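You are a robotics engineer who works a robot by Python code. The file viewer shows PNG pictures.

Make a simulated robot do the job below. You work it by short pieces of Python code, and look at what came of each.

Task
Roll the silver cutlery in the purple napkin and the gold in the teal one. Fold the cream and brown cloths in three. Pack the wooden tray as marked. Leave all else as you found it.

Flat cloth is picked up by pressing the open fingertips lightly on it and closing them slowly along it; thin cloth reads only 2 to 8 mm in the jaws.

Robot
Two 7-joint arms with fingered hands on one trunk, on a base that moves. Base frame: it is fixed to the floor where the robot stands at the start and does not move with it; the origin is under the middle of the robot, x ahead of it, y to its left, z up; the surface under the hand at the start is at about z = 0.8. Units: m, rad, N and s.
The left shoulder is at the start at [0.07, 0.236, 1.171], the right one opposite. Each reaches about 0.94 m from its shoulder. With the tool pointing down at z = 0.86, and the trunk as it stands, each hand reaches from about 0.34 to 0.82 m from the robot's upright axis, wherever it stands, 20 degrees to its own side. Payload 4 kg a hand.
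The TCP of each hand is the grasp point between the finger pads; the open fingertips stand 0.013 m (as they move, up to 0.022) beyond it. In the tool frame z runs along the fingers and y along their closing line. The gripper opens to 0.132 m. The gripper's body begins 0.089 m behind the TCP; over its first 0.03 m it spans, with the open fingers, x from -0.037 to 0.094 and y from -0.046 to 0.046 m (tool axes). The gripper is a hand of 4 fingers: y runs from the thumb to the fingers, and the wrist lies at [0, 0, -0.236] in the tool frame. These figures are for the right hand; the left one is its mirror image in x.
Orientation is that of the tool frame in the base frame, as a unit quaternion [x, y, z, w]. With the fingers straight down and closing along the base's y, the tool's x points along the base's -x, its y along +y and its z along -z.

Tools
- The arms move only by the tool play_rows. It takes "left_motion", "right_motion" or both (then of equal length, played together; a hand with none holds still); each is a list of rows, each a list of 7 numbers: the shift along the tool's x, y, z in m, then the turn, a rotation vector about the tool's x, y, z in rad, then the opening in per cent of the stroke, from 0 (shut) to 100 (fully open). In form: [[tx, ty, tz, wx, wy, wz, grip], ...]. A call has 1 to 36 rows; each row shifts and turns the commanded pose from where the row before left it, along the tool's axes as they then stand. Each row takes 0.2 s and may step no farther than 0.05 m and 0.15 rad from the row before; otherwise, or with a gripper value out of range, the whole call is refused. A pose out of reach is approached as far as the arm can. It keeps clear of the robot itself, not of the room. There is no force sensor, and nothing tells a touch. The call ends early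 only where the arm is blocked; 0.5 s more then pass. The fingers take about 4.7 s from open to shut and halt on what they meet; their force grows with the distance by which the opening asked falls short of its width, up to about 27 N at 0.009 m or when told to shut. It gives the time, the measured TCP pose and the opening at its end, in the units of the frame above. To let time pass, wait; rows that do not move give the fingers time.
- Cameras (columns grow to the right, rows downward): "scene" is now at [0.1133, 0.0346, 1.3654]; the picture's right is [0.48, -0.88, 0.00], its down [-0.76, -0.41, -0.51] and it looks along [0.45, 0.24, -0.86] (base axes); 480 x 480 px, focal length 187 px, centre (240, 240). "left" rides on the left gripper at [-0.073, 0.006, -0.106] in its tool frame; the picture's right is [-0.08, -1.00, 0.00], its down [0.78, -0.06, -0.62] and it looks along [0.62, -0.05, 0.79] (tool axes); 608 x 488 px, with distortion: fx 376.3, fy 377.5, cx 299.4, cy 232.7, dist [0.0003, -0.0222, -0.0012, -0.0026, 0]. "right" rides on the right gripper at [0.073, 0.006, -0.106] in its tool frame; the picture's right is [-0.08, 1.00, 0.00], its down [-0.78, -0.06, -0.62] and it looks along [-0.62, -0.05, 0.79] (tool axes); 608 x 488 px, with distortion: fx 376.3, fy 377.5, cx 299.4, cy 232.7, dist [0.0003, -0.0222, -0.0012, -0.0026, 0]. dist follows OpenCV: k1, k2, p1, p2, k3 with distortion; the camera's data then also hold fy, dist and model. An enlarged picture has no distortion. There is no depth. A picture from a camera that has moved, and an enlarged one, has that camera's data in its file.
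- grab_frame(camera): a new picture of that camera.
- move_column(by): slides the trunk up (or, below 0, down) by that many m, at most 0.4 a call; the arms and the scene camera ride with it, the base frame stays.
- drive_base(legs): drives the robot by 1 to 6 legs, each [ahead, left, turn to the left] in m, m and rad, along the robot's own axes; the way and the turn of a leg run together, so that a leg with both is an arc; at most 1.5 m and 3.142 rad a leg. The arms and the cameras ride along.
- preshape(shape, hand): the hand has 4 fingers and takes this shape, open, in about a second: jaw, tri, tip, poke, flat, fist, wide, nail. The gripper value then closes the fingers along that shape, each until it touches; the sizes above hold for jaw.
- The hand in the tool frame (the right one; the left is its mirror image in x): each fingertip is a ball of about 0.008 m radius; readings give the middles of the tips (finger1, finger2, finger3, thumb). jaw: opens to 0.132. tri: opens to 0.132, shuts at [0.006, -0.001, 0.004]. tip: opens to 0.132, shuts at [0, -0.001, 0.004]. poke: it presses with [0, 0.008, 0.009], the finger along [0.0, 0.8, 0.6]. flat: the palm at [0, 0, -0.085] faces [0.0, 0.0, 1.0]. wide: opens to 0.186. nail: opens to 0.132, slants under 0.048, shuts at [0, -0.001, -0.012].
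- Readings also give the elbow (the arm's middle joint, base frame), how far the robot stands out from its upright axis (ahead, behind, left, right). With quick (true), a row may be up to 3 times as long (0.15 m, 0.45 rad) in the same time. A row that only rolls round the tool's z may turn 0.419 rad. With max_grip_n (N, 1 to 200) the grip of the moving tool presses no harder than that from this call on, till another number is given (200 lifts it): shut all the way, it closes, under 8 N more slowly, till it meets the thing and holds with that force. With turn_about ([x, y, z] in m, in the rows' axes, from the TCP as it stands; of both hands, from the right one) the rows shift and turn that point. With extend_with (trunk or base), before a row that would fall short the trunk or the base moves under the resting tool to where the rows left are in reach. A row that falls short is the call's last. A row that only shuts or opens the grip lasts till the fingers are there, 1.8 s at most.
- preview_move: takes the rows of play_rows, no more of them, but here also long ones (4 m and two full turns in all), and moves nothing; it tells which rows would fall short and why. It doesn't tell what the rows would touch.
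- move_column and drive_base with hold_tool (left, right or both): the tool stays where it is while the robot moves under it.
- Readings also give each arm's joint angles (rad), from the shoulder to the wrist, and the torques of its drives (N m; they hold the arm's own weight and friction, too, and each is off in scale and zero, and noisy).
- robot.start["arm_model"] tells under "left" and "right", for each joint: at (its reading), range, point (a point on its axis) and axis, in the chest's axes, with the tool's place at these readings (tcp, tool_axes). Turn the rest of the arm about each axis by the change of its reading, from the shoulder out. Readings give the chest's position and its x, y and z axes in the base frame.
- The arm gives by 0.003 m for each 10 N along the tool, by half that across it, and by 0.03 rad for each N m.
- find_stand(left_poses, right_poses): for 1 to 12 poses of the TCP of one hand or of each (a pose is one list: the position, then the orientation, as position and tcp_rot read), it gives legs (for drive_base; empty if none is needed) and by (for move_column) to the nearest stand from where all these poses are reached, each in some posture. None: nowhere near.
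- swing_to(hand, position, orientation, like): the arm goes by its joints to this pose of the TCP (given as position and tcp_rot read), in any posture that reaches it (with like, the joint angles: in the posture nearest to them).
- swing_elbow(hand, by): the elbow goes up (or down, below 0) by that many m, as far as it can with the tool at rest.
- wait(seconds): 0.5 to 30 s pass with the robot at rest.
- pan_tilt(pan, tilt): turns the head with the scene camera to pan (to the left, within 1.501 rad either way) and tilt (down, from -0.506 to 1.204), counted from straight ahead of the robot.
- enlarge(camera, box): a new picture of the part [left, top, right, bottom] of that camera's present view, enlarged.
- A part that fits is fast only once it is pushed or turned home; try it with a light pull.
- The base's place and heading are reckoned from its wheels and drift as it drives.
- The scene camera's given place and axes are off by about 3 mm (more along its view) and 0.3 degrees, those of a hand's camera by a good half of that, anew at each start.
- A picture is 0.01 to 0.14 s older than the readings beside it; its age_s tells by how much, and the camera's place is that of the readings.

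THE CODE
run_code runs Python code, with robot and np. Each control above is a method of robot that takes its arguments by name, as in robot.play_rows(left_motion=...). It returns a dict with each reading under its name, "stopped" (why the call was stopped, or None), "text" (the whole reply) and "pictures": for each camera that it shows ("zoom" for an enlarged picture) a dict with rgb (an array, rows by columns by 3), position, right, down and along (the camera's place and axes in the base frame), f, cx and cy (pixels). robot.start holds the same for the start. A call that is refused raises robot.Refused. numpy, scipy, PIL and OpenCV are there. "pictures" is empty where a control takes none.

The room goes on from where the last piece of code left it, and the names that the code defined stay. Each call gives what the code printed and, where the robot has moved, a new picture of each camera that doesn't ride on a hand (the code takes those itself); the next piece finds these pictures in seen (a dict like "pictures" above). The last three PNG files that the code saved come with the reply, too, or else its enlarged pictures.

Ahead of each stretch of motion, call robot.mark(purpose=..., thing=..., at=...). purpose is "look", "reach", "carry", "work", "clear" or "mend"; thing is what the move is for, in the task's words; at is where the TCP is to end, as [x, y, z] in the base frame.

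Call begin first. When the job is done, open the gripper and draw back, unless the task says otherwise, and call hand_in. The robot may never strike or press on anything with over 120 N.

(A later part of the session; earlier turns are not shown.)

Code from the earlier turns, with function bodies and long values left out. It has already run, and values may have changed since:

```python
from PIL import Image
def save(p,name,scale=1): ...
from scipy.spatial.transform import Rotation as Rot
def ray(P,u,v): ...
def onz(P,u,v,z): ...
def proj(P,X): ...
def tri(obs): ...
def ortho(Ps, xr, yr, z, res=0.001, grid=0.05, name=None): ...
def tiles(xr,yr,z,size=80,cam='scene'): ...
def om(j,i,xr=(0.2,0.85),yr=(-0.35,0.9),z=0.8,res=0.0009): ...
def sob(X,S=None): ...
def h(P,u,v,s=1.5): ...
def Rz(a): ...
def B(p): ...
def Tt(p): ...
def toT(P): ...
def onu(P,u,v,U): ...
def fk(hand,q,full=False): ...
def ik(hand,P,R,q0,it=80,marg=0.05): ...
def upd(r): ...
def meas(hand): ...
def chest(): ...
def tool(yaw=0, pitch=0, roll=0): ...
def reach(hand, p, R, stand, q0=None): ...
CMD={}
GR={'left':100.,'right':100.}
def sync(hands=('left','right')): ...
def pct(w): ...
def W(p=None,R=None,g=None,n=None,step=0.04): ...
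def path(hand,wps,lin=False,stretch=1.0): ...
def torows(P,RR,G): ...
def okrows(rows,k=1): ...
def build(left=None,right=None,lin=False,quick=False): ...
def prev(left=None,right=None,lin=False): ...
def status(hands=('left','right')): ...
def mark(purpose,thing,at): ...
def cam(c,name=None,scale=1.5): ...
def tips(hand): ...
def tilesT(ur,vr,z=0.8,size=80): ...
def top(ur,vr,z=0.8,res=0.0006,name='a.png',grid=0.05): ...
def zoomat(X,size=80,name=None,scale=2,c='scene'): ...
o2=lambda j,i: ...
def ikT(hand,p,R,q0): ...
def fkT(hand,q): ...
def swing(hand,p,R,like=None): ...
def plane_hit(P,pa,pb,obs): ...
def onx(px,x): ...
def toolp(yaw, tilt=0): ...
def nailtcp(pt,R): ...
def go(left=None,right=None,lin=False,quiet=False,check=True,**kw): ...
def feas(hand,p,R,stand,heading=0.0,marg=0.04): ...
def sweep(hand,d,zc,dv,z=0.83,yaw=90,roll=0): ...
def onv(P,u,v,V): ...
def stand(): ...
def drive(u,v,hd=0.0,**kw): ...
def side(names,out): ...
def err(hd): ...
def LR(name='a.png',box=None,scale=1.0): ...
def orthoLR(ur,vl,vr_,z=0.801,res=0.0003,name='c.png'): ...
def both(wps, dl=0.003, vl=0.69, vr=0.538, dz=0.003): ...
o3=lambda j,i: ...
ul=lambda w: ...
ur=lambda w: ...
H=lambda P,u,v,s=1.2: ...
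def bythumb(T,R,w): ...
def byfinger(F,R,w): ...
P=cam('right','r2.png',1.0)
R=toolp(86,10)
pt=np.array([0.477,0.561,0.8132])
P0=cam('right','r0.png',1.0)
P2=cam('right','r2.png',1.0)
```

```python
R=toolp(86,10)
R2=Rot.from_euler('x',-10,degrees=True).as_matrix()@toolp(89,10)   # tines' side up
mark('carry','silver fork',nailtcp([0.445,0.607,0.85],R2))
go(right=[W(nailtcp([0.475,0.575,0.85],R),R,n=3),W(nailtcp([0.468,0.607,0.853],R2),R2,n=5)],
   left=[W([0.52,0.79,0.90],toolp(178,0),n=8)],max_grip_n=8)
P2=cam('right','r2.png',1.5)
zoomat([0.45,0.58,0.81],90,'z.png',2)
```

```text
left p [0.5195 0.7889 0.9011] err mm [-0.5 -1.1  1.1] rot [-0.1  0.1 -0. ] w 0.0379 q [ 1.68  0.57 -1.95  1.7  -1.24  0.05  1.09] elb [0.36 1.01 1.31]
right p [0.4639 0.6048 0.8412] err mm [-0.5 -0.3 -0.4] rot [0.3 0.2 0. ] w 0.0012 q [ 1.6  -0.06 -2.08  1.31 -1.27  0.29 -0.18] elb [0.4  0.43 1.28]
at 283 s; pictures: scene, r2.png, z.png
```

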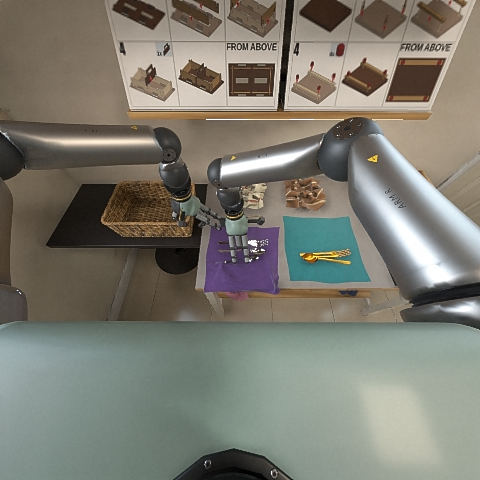

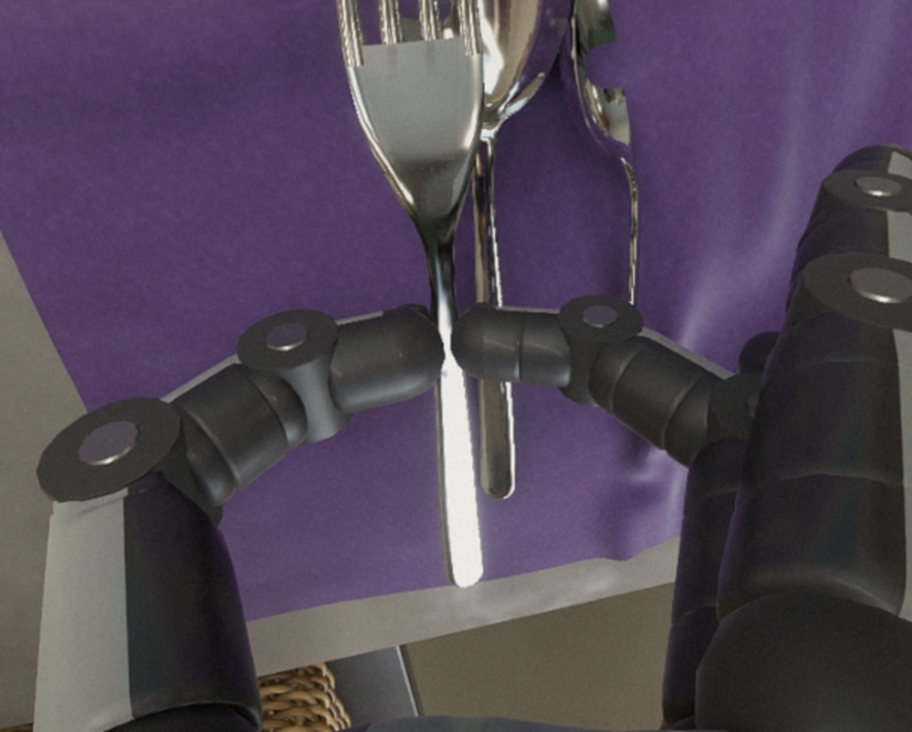

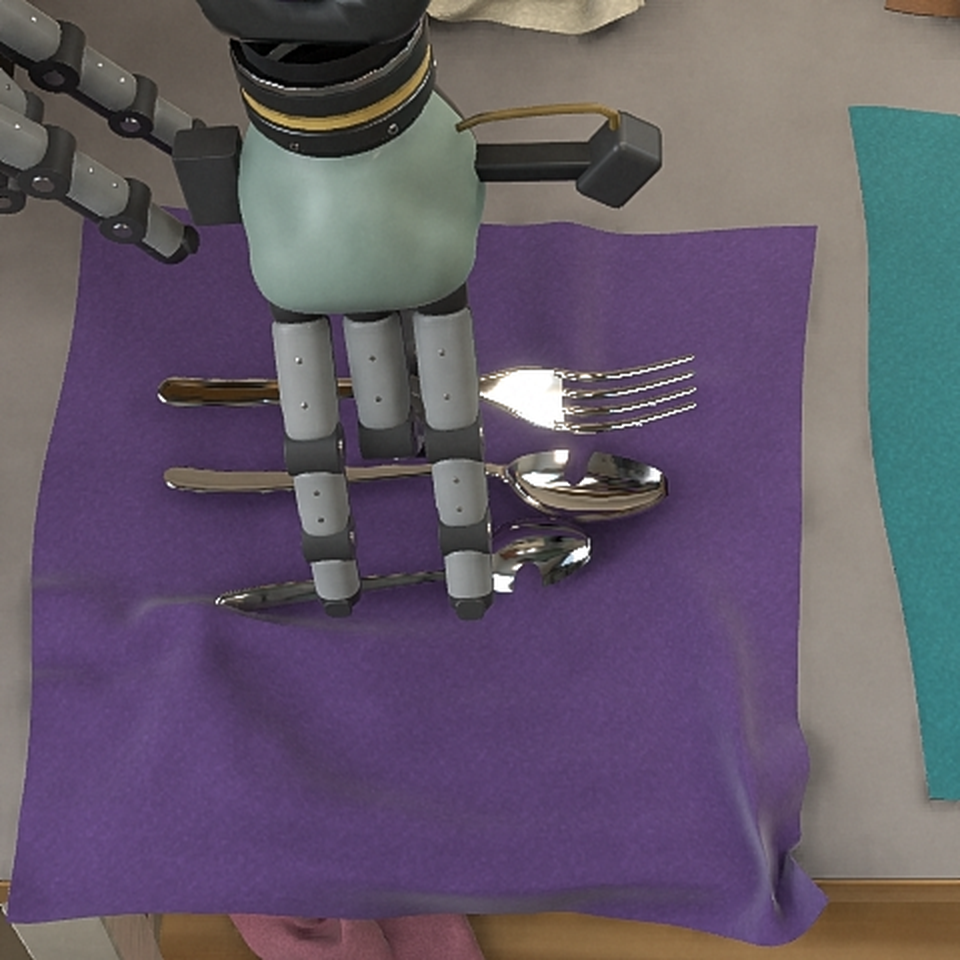

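```python
R3=Rot.from_euler('x',-6,degrees=True).as_matrix()@toolp(92,10)
pt=np.array([0.438,0.611,0.827])
mark('carry','silver fork',nailtcp(pt,R3))
go(right=[W(nailtcp([0.441,0.611,0.85],R3),R3,n=3),W(nailtcp(pt,R3),R3,n=4)])
P2=cam('right','r1.png',1.0)
mark('clear','silver fork',nailtcp(pt+[0,-0.01,0.05],R3))
go(right=[W(g=pct(0.018),n=1),W(n=2),W(nailtcp(pt+[0.005,-0.01,0.05],R3),R3,n=3)],max_grip_n=200)
P2=cam('right','r2.png',1.0)
side(['r1.png','r2.png'],'a.png')
zoomat([0.45,0.58,0.81],90,'z.png',2)
```

```text
right p [0.4343 0.609  0.8148] err mm [-0.2 -0.7 -0.7] rot [-0.   0.2  0.2] w 0.0007 q [ 1.54  0.   -2.07  1.43 -1.2   0.2  -0.18] elb [0.4  0.4  1.26]
right p [0.4384 0.5986 0.865 ] err mm [-1.1 -1.1 -0.5] rot [0.1 0.  0. ] w 0.0179 q [ 1.63  0.06 -2.01  1.52 -1.26  0.24 -0.15] elb [0.4  0.39 1.29]
at 287 s; pictures: scene, a.png, z.png
```

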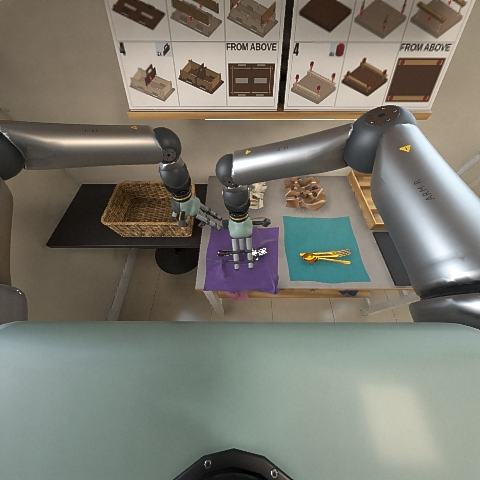

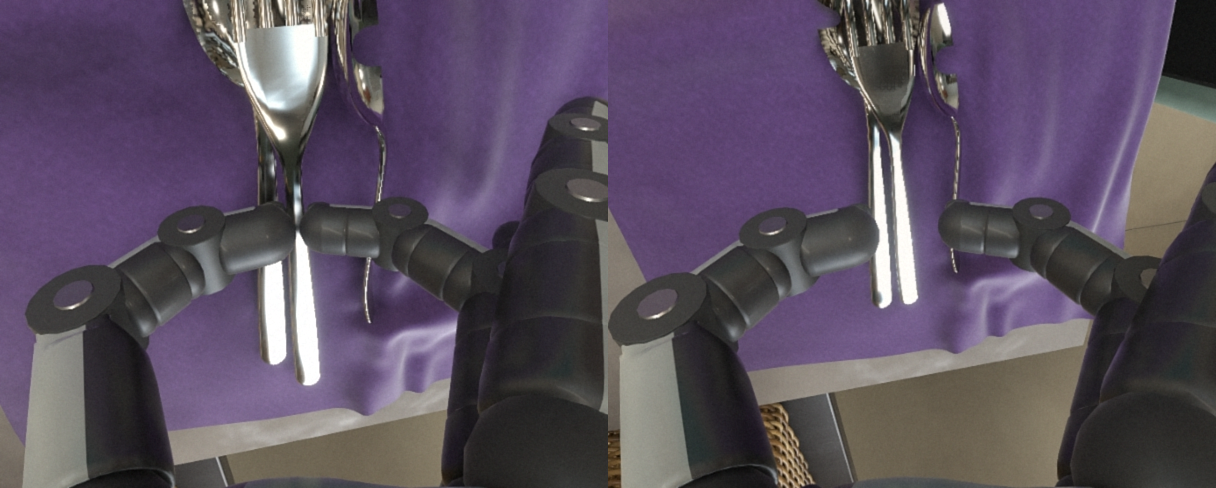

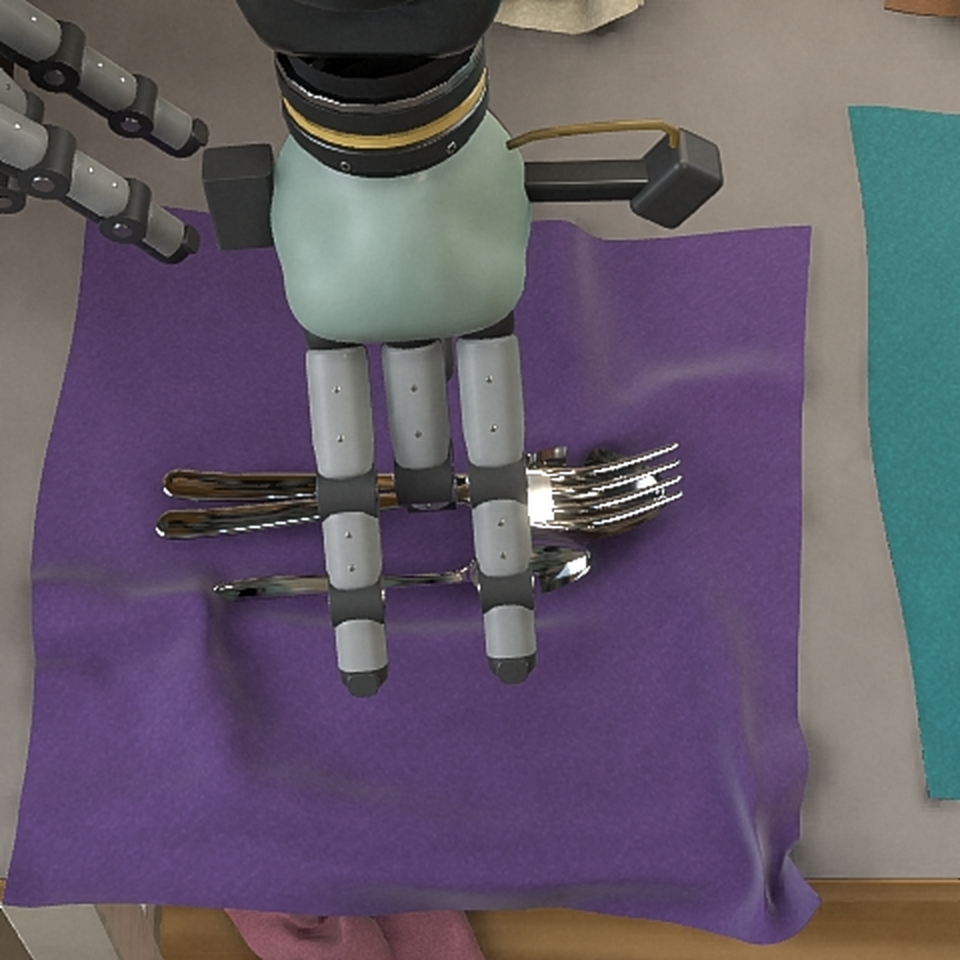

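```python
p,R=meas('left')
print(((tips('left')-p)@R).round(4))
p,R=meas('right')
print(((tips('right')-p)@R).round(4))
top((0.26,0.66),(0.38,0.80),0.803,0.0005,'top.png',0.02)
P=cam('left','l.png',1.5)
print(robot.start['arm_model']['right'])
```

```text
[[-2.250e-02  1.034e-01 -1.260e-02]
 [ 7.000e-04  2.760e-02  4.600e-03]
 [ 2.290e-02  1.011e-01 -1.080e-02]
 [ 1.000e-04 -2.940e-02  3.900e-03]]
[[ 2.280e-02  1.015e-01 -1.050e-02]
 [-4.000e-04  1.690e-02 -1.120e-02]
 [-2.340e-02  1.019e-01 -1.160e-02]
 [-1.000e-04 -1.890e-02 -1.270e-02]]
{'at': [2.13855, 0.15341, -1.8888, 1.71601, -1.27095, 0.52412, 1.54828], 'range': [[-1.15192, 2.96706], [-0.40143, 2.56563], [-2.56563, 2.56563], [0.03491, 2.51327], [-1.46608, 1.46608], [-2.00713, 2.00713], [-3.00197, 3.00197]], 'point': [[0.0665, -0.1641, 0.0002], [0.0665, -0.2374, 0.0001], [0.1531, -0.2534, 0.0557], [0.3645, -0.2613, 0.1797], [0.4386, 0.0047, 0.1231], [0.478, 0.0037, 0.0552], [0.478, 0.0035, 0.0002]], 'axis': [[0.0, -1.0, -0.0016], [0.5402, 0.0014, -0.8415], [0.8316, -0.1537, 0.5336], [-0.4729, 0.3076, 0.8257], [0.865, -0.0163, 0.5015], [0.0206, 0.9998, -0.003], [0.0013, -0.003, -1.0]], 'slides': [False, False, False, False, False, False, False], 'tcp': [0.4783, 0.003, -0.1812], 'tool_axes': [[-1.0, -0.0019, -0.0013], [-0.0019, 1.0, -0.003], [0.0013, -0.003, -1.0]]}
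at 287 s; pictures: top.png, l.png
```

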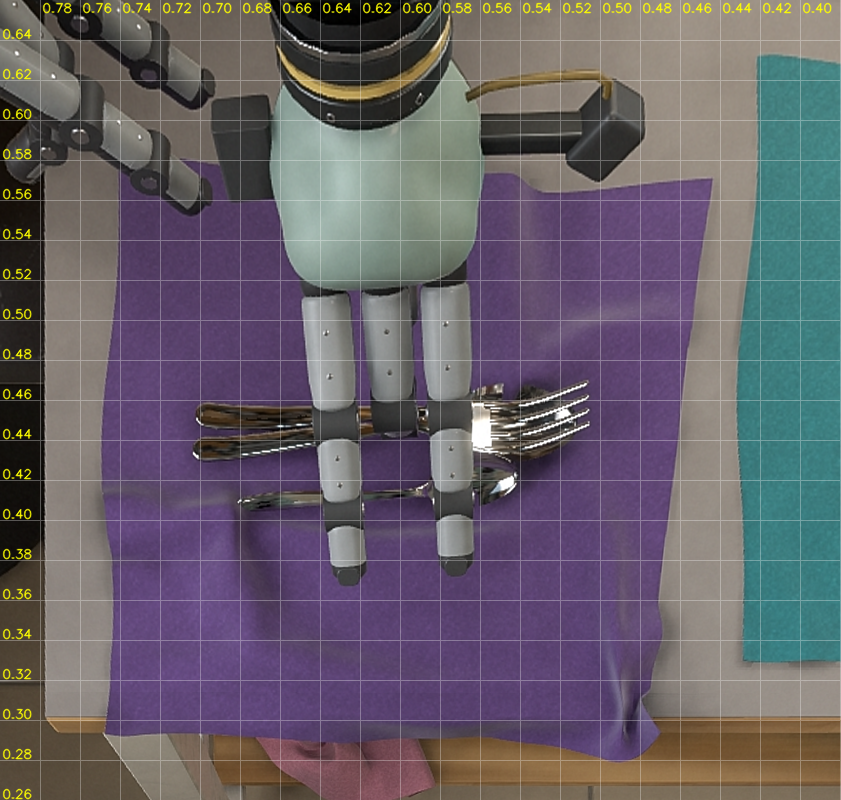

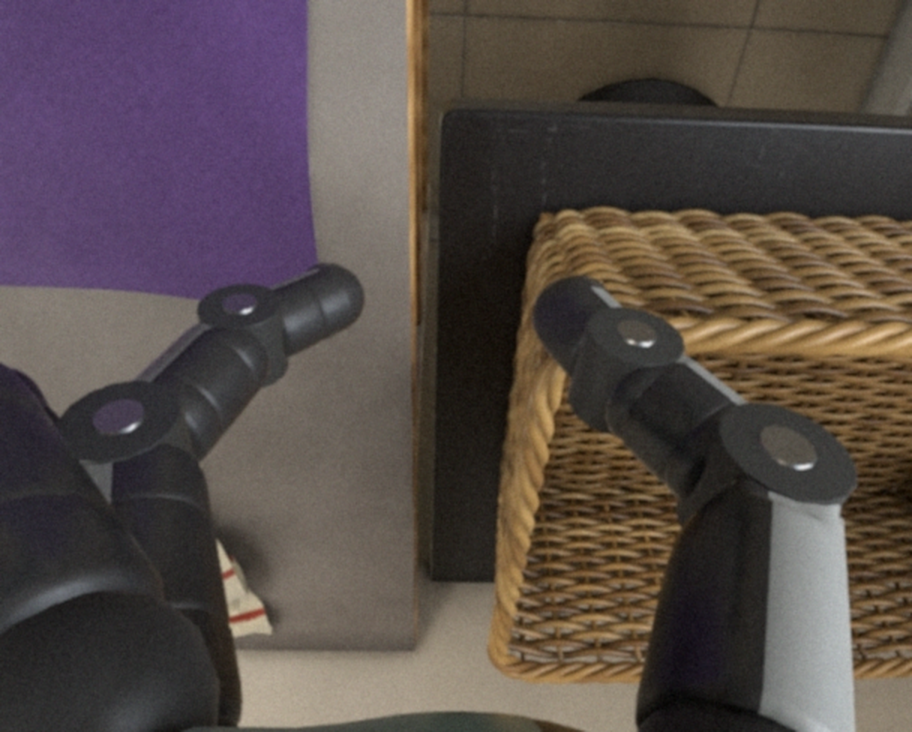

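```python
mark('reach','purple napkin, far corners',[0.558,0.482,0.84])
upd(robot.preshape(shape='tip',hand='right')); GR['right']=100
go(left=[W([0.55,0.75,0.885],tool(90),pct(0.04),n=12),W([0.575,0.70,0.845],tool(0),pct(0.04),n=12)],
   right=[W([0.51,0.52,0.87],tool(140),pct(0.08),n=10),W([0.558,0.482,0.842],tool(180),pct(0.04),n=10)])
L,Rr=orthoLR((0.46,0.62),(0.62,0.78),(0.40,0.56),z=0.803,res=0.0003,name='c.png')
LR('a.png')
print(tips('left').round(4),tips('right').round(4))
```

```text
left p [0.5748 0.6978 0.8463] err mm [-0.2 -2.2  1.3] rot [ 0.1  0.1 -0.2] w 0.0379 q [ 1.68  0.17 -2.2   1.32 -1.    0.24 -1.95] elb [0.4  0.88 1.3 ]
right p [0.5571 0.4812 0.8401] err mm [-0.9 -0.8 -1.9] rot [ 0.2  0.2 -0.2] w 0.0388 q [ 1.7   0.3  -2.22  1.45 -0.97  0.19 -1.97] elb [0.39 0.3  1.31]
[[0.5991 0.7999 0.8592]
 [0.5742 0.7254 0.8418]
 [0.5523 0.799  0.8574]
 [0.5746 0.6684 0.8423]] [[0.58   0.3775 0.8515]
 [0.5575 0.4528 0.8341]
 [0.5334 0.3793 0.8514]
 [0.5575 0.5096 0.8355]]
at 294 s; pictures: scene, c.png, a.png
```

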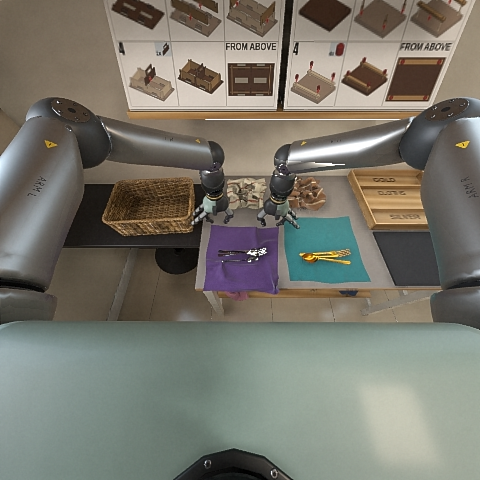

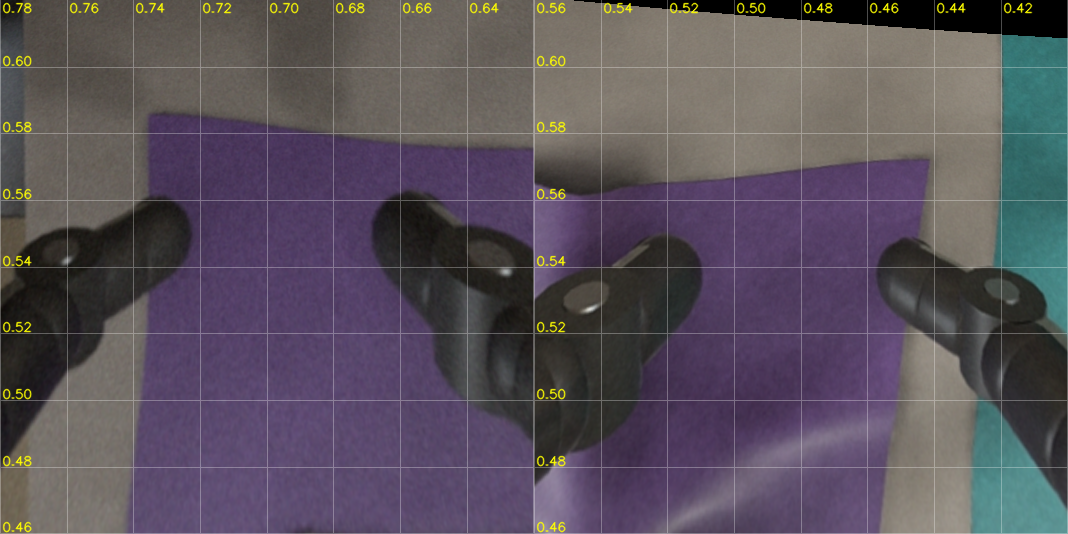

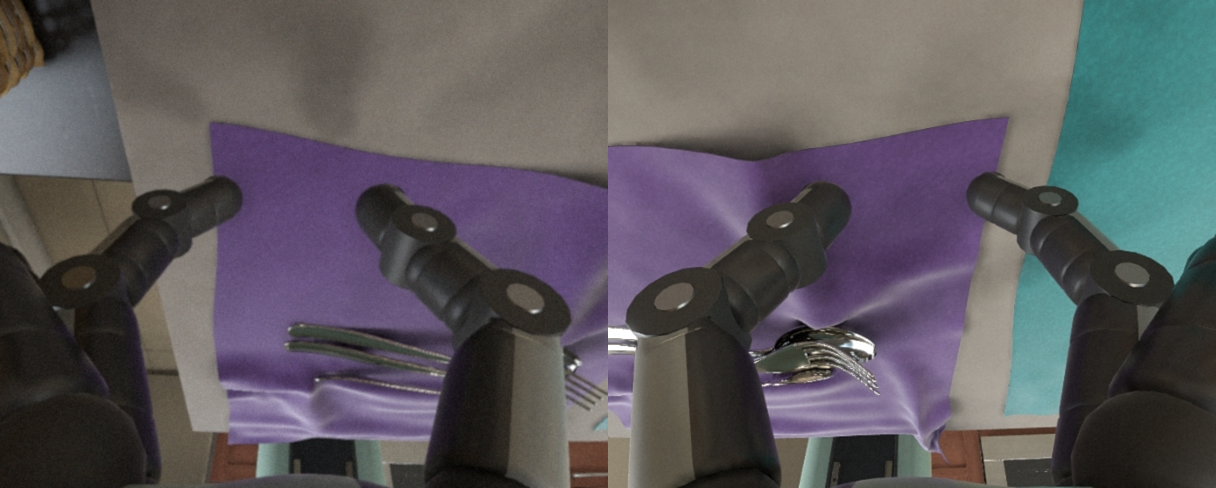

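```python
RL=tool(-8); RR=tool(185)
pL=np.array([0.570,0.697,0.8125]); pR=np.array([0.558,0.484,0.8105])
go(left=[W(pL+[0,0,0.008],RL,n=2),W(pL,RL,n=2)],right=[W(pR+[0,0,0.008],RR,n=2),W(pR,RR,n=2)])
print(tips('left').round(4),tips('right').round(4))
LR('a.png')
```

```text
left p [0.5693 0.6945 0.8166] err mm [-0.7 -2.5  4.1] rot [-0.1 -0.2  0.1] w 0.0394 q [ 1.61  0.16 -2.2   1.29 -0.98  0.2  -2.1 ] elb [0.4  0.88 1.28]
right p [0.5573 0.4831 0.8121] err mm [-0.7 -0.9  1.6] rot [ 0.1 -0.2 -0.2] w 0.0403 q [ 1.65  0.27 -2.26  1.4  -0.92  0.17 -2.06] elb [0.4  0.31 1.29]
[[0.6069 0.7925 0.8292]
 [0.5724 0.722  0.8119]
 [0.5604 0.7979 0.8271]
 [0.5655 0.6656 0.8137]] [[0.5891 0.3819 0.8239]
 [0.5588 0.4549 0.8071]
 [0.5426 0.3795 0.8234]
 [0.5552 0.5114 0.8074]]
at 295 s; pictures: scene, a.png
```

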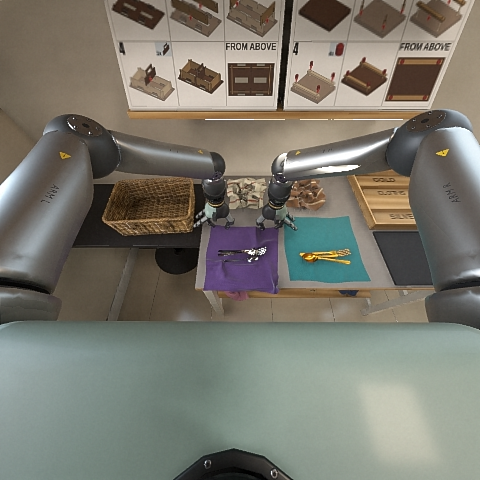

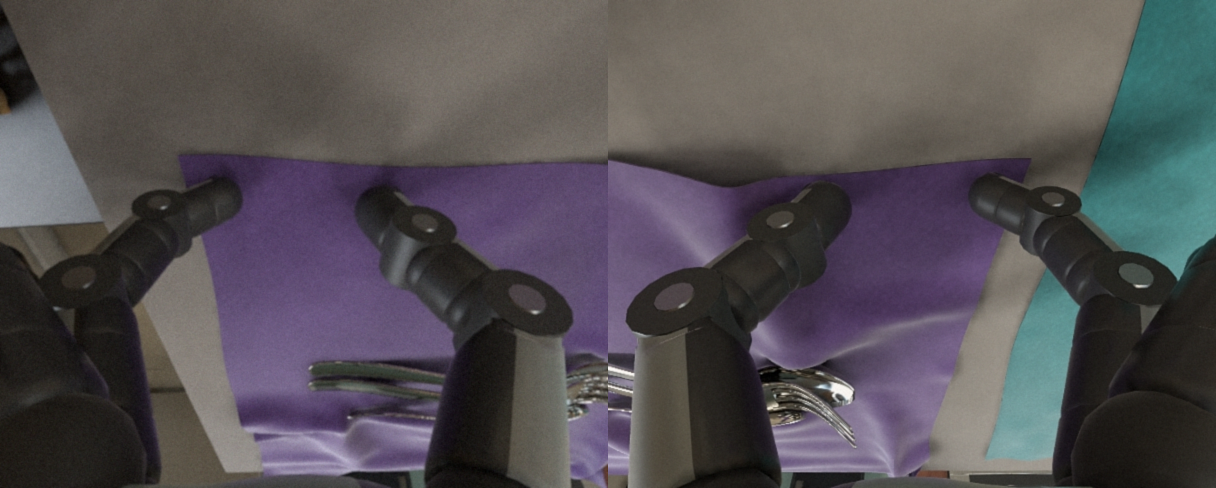

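```python
mark('work','purple napkin, pinch the far edge',pR+RR@[0,-0.02,0])
qL=pL+RL@[0,-0.02,0]; qR=pR+RR@[0,-0.02,0]
go(left=[W(qL,RL,0,n=8),W(n=3)],right=[W(qR,RR,0,n=8),W(n=3)],lin=True,max_grip_n=200)
print(tips('left').round(4),tips('right').round(4))
LR('a.png')
go(left=[W(qL+[-0.004,0,0.025],RL,n=3)],right=[W(qR+[-0.004,0,0.025],RR,n=3)])
LR('b.png')
```

```text
left p [0.5668 0.6729 0.8169] err mm [-0.4 -4.3  4.4] rot [-0.3 -0.2 -0. ] w 0.0 q [ 1.6   0.12 -2.18  1.26 -0.99  0.21 -2.08] elb [0.4  0.86 1.28]
right p [0.5554 0.5036 0.8137] err mm [-0.9 -0.3  3.2] rot [ 0.5 -0.1 -0.3] w 0.0 q [ 1.64  0.24 -2.24  1.39 -0.93  0.18 -2.04] elb [0.4  0.32 1.29]
[[0.6046 0.7708 0.8293]
 [0.5689 0.6792 0.812 ]
 [0.5579 0.7732 0.8248]
 [0.5663 0.6671 0.8135]] [[0.5874 0.4039 0.825 ]
 [0.5561 0.4967 0.8072]
 [0.5403 0.4041 0.8211]
 [0.555  0.5095 0.8086]]
left p [0.5627 0.6754 0.838 ] err mm [-0.5 -1.8  0.5] rot [0.  0.1 0.1] w 0.0 q [ 1.65  0.14 -2.16  1.33 -1.02  0.21 -2.06] elb [0.4  0.87 1.29]
right p [0.5516 0.5033 0.8341] err mm [-0.7 -0.6 -1.4] rot [ 0.5 -0.  -0.2] w 0.0 q [ 1.69  0.26 -2.22  1.45 -0.96  0.18 -2.02] elb [0.4  0.31 1.3 ]
at 301 s; pictures: scene, a.png, b.png
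```

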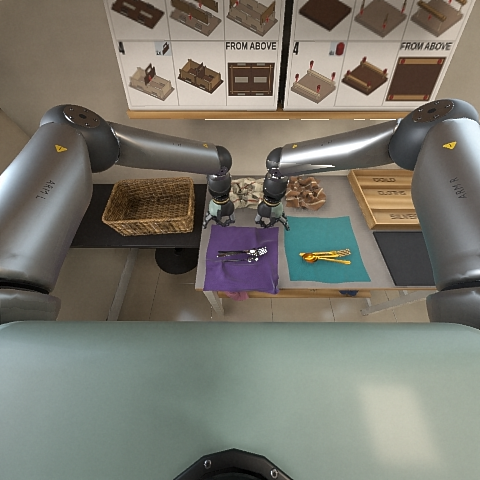

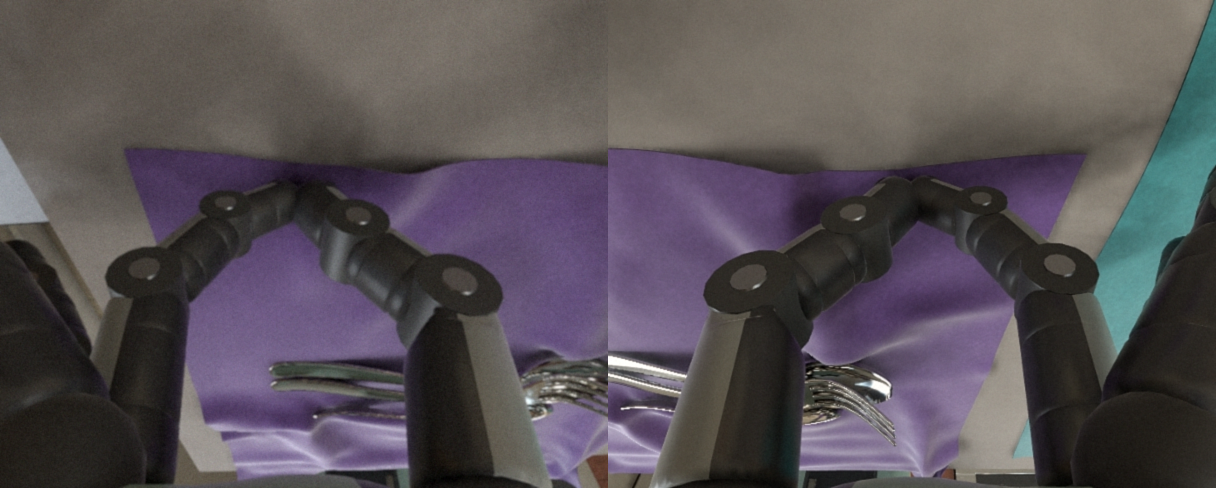

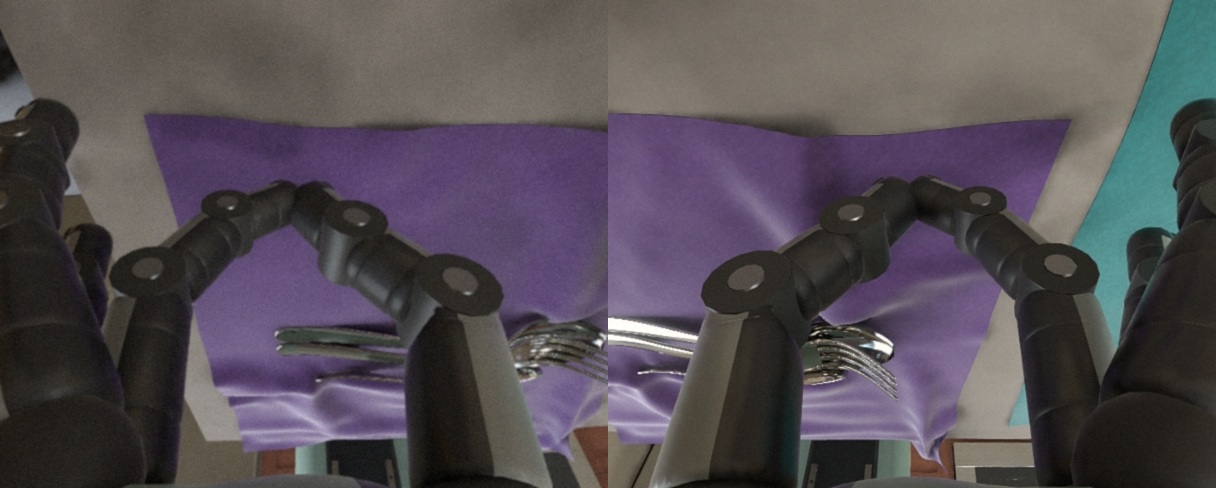

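```python
RL=tool(-6); RR=tool(185)
pL=np.array([0.573,0.683,0.8135]); pR=np.array([0.560,0.499,0.8112])
mark('mend','purple napkin, pinch the far edge',pR)
g=pct(0.075)
go(left=[W(pL+[0,0,0.015],RL,g,n=12),W(n=1),W(pL,RL,n=3)],right=[W(pR+[0,0,0.015],RR,g,n=12),W(n=1),W(pR,RR,n=3)])
print(tips('left').round(4),tips('right').round(4))
LR('a.png')
go(left=[W(g=pct(0.04),n=8)],right=[W(g=pct(0.04),n=8)])
print(tips('left').round(4),tips('right').round(4))
LR('b.png')
```

```text
left p [0.5724 0.6811 0.8162] err mm [-0.6 -1.9  2.7] rot [-0.  -0.2  0.1] w 0.0742 q [ 1.6   0.13 -2.18  1.25 -0.99  0.2  -2.07] elb [0.4  0.87 1.27]
right p [0.5597 0.4989 0.8124] err mm [-0.3 -0.1  1.2] rot [ 0.2 -0.2 -0.3] w 0.0739 q [ 1.64  0.24 -2.24  1.38 -0.93  0.18 -2.05] elb [0.4  0.32 1.29]
[[0.6061 0.7801 0.8282]
 [0.5772 0.7253 0.811 ]
 [0.56   0.7839 0.8261]
 [0.5675 0.6353 0.8119]] [[0.5911 0.399  0.8235]
 [0.5631 0.4542 0.8066]
 [0.5455 0.3945 0.8243]
 [0.5561 0.5453 0.8091]]
left p [0.5725 0.6803 0.8161] err mm [-0.5 -2.7  2.6] rot [-0.3 -0.2 -0.1] w 0.0418 q [ 1.6   0.13 -2.18  1.25 -0.99  0.21 -2.07] elb [0.4  0.87 1.27]
right p [0.5595 0.4977 0.8104] err mm [-0.5 -1.3 -0.8] rot [ 0.5 -0.  -0.2] w 0.0199 q [ 1.64  0.24 -2.24  1.38 -0.93  0.18 -2.06] elb [0.4  0.32 1.28]
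[[0.6054 0.7791 0.8265]
 [0.5748 0.7058 0.8104]
 [0.56   0.7845 0.8275]
 [0.5691 0.6483 0.8121]] [[0.5894 0.4118 0.8112]
 [0.5598 0.4854 0.8065]
 [0.5444 0.4061 0.8115]
 [0.5581 0.5136 0.8094]]
at 310 s; pictures: scene, a.png, b.png
```

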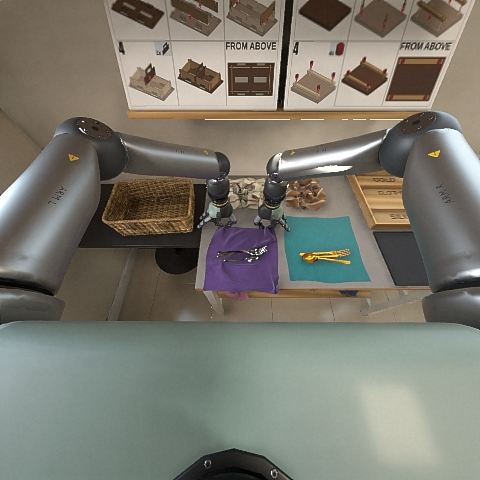

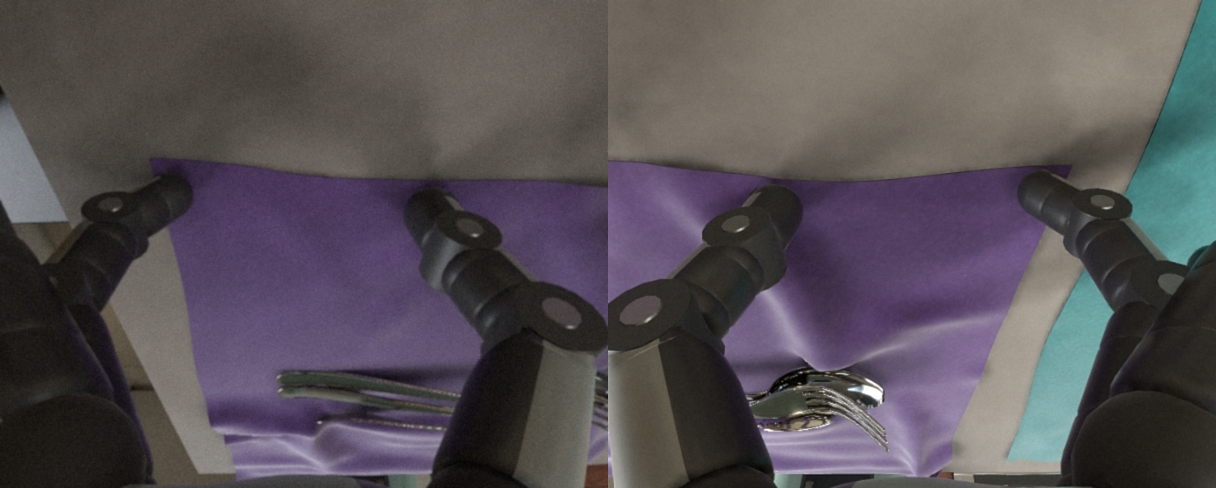

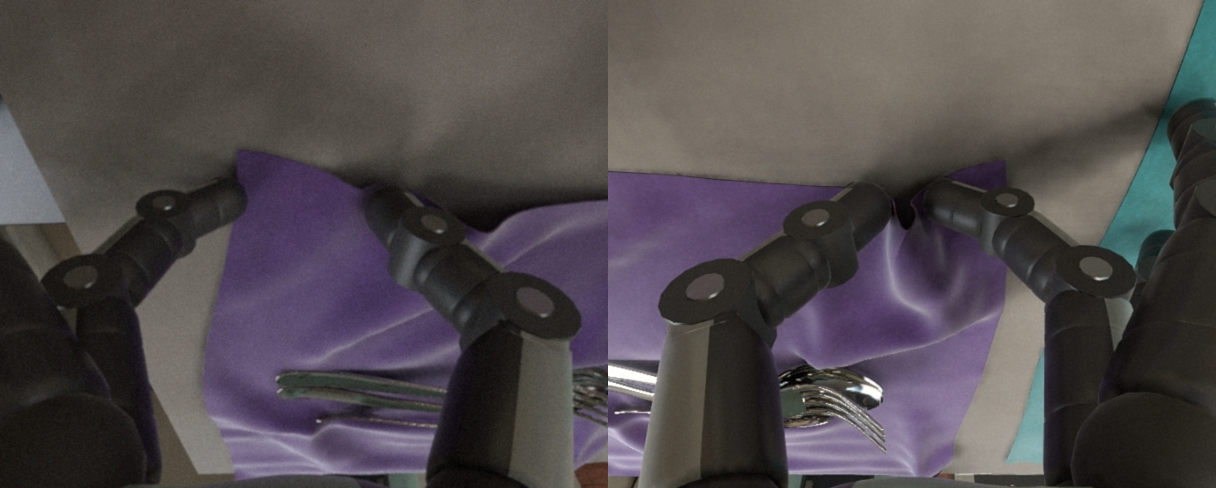

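```python
L,Rr=orthoLR((0.48,0.62),(0.56,0.76),(0.42,0.58),z=0.803,res=0.0003,name='c.png')
top((0.26,0.66),(0.38,0.80),0.803,0.0005,'top.png',0.02)
```

```text
at 310 s; pictures: c.png, top.png
```

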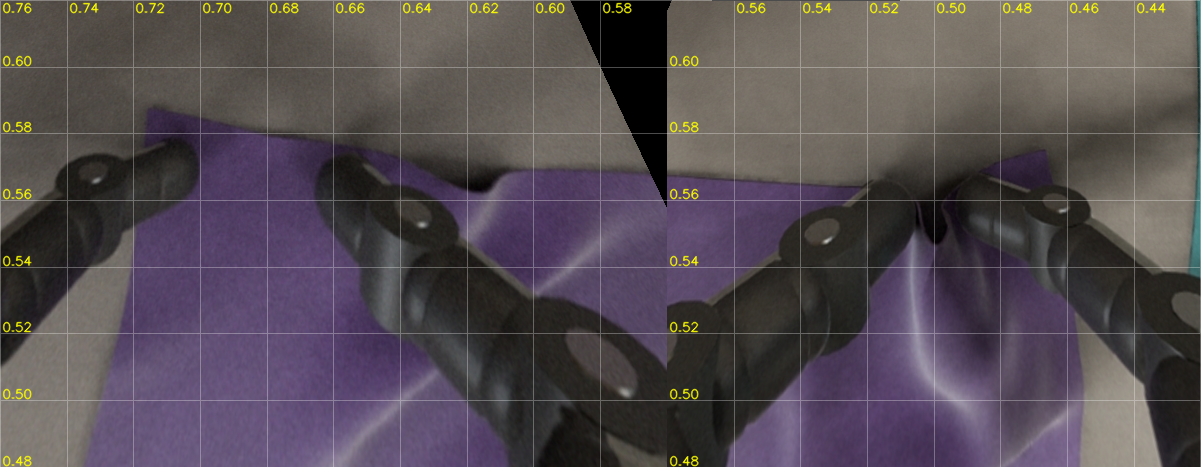

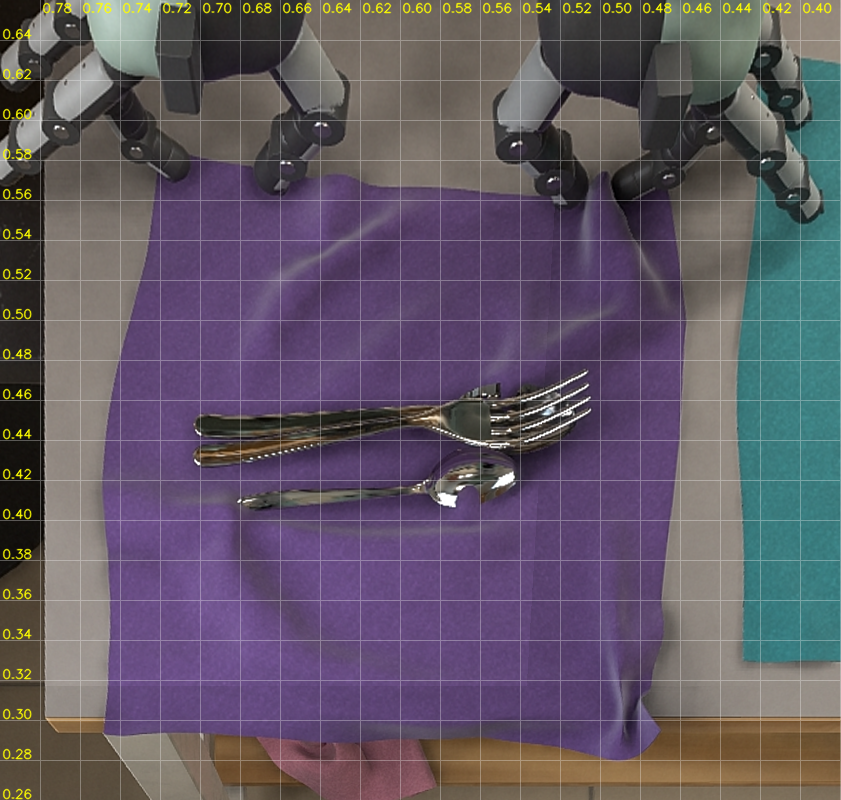

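```python
status()
F=np.array([0.5735,0.7095,0.8085])
R1=toolp(-8,-9); R2=toolp(-8,0)
mark('work','purple napkin, pinch the far edge',pR+[-0.008,0,0])
go(left=[W(byfinger(F,R1,0.05),R1,pct(0.05),n=3),W(byfinger(F,R1,0.098),R1,pct(0.098),n=9),W(n=1),W(byfinger(F,R2,0.098)+[0,0,-0.001],R2,n=3)],
   right=[W(pR+[0,0,0.004],RR,pct(0.03),n=2),W(pR+[-0.009,0,0.004],RR,pct(0.03),n=2),W(pR+[-0.009,0,0.0015],RR,pct(0.025),n=1),W(g=0,n=5)],lin=True)
print(tips('left').round(4),tips('right').round(4))
LR('b.png')
```

```text
left p [0.5725 0.6803 0.8161] err mm [-0.5 -2.7  2.6] rot [-0.3 -0.2 -0.1] w 0.0418 q [ 1.6   0.13 -2.18  1.25 -0.99  0.21 -2.07] elb [0.4  0.87 1.27]
right p [0.5595 0.4977 0.8104] err mm [-0.5 -1.3 -0.8] rot [ 0.5 -0.  -0.2] w 0.0199 q [ 1.64  0.24 -2.24  1.38 -0.93  0.18 -2.06] elb [0.4  0.32 1.28]
left p [0.5647 0.651  0.8154] err mm [-0.8 -2.1  2.9] rot [-0.1  0.  -0.1] w 0.1024 q [ 1.59  0.07 -2.17  1.22 -1.    0.21 -2.07] elb [0.4  0.85 1.27]
right p [0.5504 0.4984 0.8114] err mm [-0.6 -0.6 -1.3] rot [ 0.5 -0.  -0.2] w 0.0126 q [ 1.64  0.26 -2.24  1.42 -0.93  0.16 -2.04] elb [0.4  0.31 1.29]
[[0.6028 0.7495 0.8274]
 [0.5731 0.7102 0.8101]
 [0.5567 0.7559 0.8272]
 [0.5564 0.5919 0.8124]] [[0.5794 0.4231 0.8062]
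 [0.551  0.4935 0.8112]
 [0.5339 0.4184 0.807 ]
 [0.5495 0.509  0.8109]]
at 314 s; pictures: scene, b.png
```

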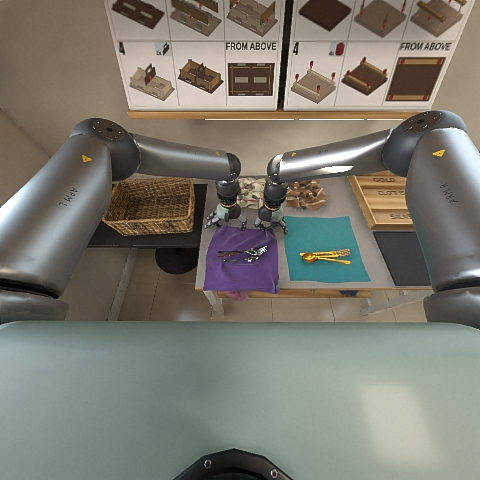

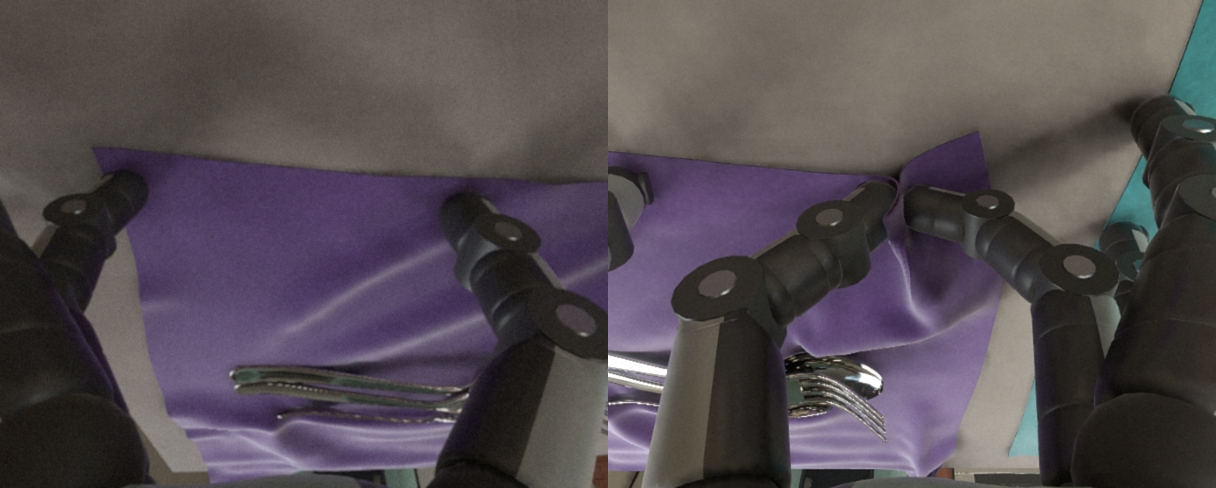

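```python
p0=CMD['left'][0]
p1=p0+R2@[0,-0.014,0]+[-0.002,0,0]
go(left=[W(p1,R2,pct(0.07),n=7)],lin=True)
print(tips('left').round(4),tips('right').round(4))
LR('b.png')
```

```text
left p [0.5609 0.6318 0.816 ] err mm [-0.7 -7.4  3.5] rot [-0.8 -0.  -0.1] w 0.0311 q [ 1.59  0.04 -2.16  1.21 -1.    0.21 -2.05] elb [0.4  0.84 1.27]
[[0.5965 0.7184 0.8172]
 [0.5625 0.643  0.8148]
 [0.5502 0.723  0.8161]
 [0.5568 0.6045 0.8137]] [[0.5799 0.4268 0.8065]
 [0.5509 0.4977 0.8112]
 [0.5345 0.4219 0.8071]
 [0.5498 0.5136 0.809 ]]
at 317 s; pictures: scene, b.png
```

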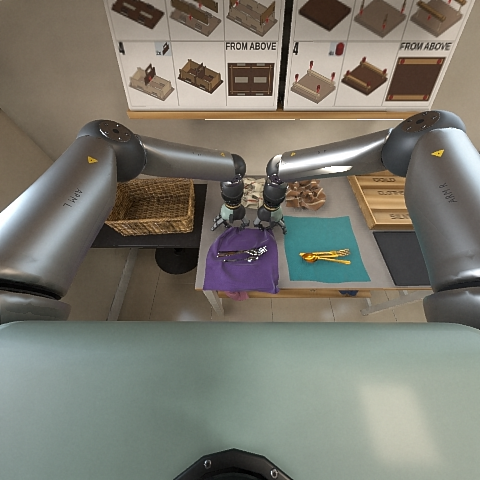

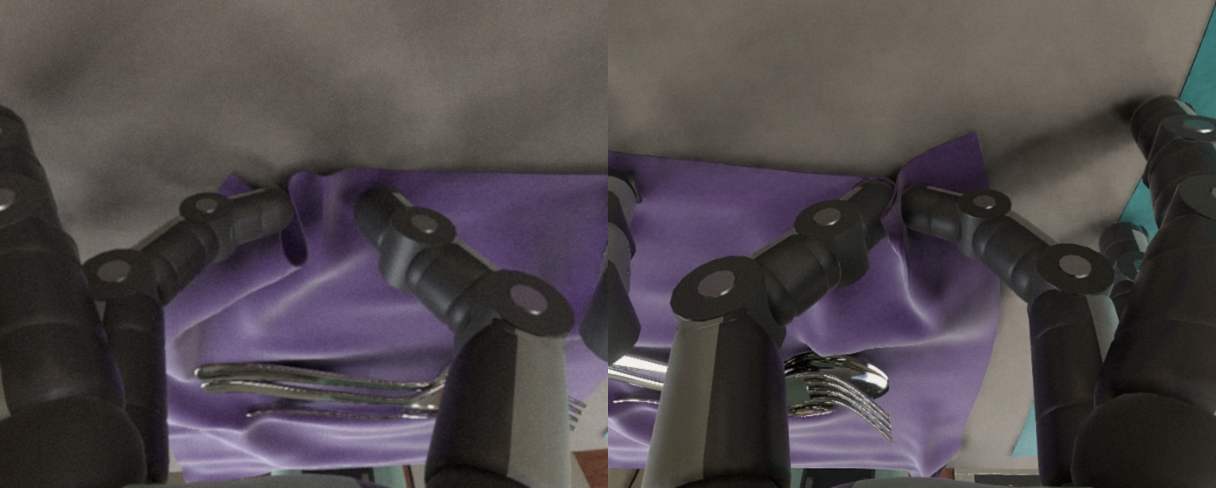

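```python
p0=CMD['left'][0]
p1=p0+np.array([-0.001,0.026,0.001])
go(left=[W(p1,R2,n=4)],lin=True)
print(tips('left').round(4),tips('right').round(4))
LR('b.png')
```

```text
left p [0.5598 0.6577 0.8166] err mm [-0.8 -7.5  3.1] rot [-0.9  0.  -0. ] w 0.0378 q [ 1.6   0.11 -2.17  1.28 -0.99  0.19 -2.06] elb [0.4  0.86 1.27]
[[0.5965 0.7542 0.8247]
 [0.5632 0.6803 0.8107]
 [0.5506 0.7615 0.826 ]
 [0.5548 0.6234 0.8123]] [[0.5801 0.4263 0.8061]
 [0.5512 0.4972 0.8108]
 [0.5347 0.4214 0.8067]
 [0.5497 0.5141 0.8097]]
at 319 s; pictures: scene, b.png
```

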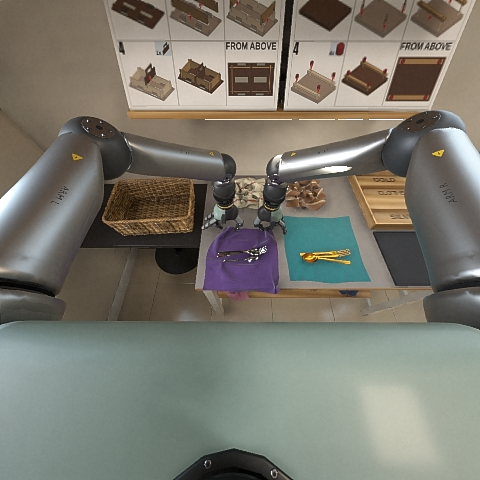

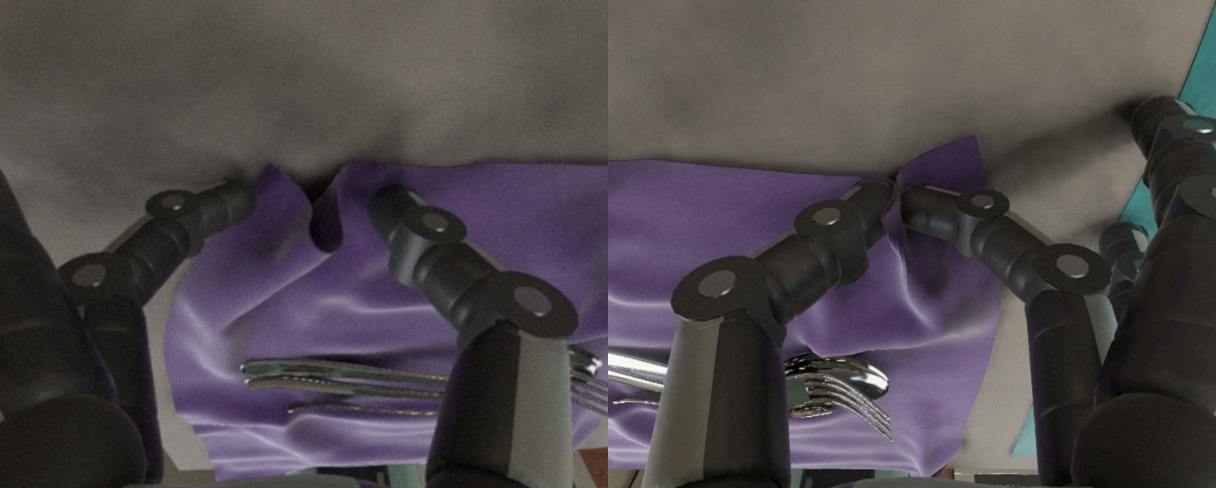

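```python
pL=np.array([0.552,0.655,0.8165])
go(left=[W(CMD['left'][0]+[0,0,0.005],R2,pct(0.045),n=1),W(pL+[0,0.002,0.002],R2,pct(0.04),n=2),W(pL,R2,0,n=7),W(n=2)],lin=True)
LR('a.png')
mark('work','purple napkin, fold the far edge over the cutlery',[0.39,0.50,0.835])
pR=CMD['right'][0]
go(left=[W(pL+[-0.008,0,0.03],tool(-5,5),n=3)],right=[W(pR+[-0.008,0,0.03],tool(183,5),n=3)])
print(tips('left').round(4),tips('right').round(4))
LR('b.png')
zoomat([0.48,0.60,0.82],100,'z.png',2)
```

```text
left p [0.5509 0.653  0.8167] err mm [-1.1 -2.   0.2] rot [-0.1  0.1 -0.1] w 0.0104 q [ 1.6   0.1  -2.16  1.3  -1.01  0.18 -2.03] elb [0.4  0.86 1.27]
left p [0.5423 0.6531 0.8476] err mm [-1.7 -1.9  1.1] rot [ 0.1  0.2 -0.1] w 0.0104 q [ 1.66  0.16 -2.12  1.48 -1.03  0.05 -1.89] elb [0.4  0.88 1.3 ]
right p [0.5418 0.4983 0.8417] err mm [-1.2 -0.7 -1. ] rot [ 0.2 -0.1  0.3] w 0.0094 q [ 1.71  0.32 -2.21  1.6  -0.95  0.03 -1.93] elb [0.39 0.29 1.31]
[[0.5718 0.729  0.8473]
 [0.5428 0.6558 0.8473]
 [0.5265 0.7317 0.8425]
 [0.5413 0.6396 0.8453]] [[0.569  0.4222 0.8392]
 [0.542  0.494  0.8411]
 [0.5235 0.4187 0.836 ]
 [0.5416 0.5109 0.8394]]
at 326 s; pictures: scene, a.png, b.png, z.png
```

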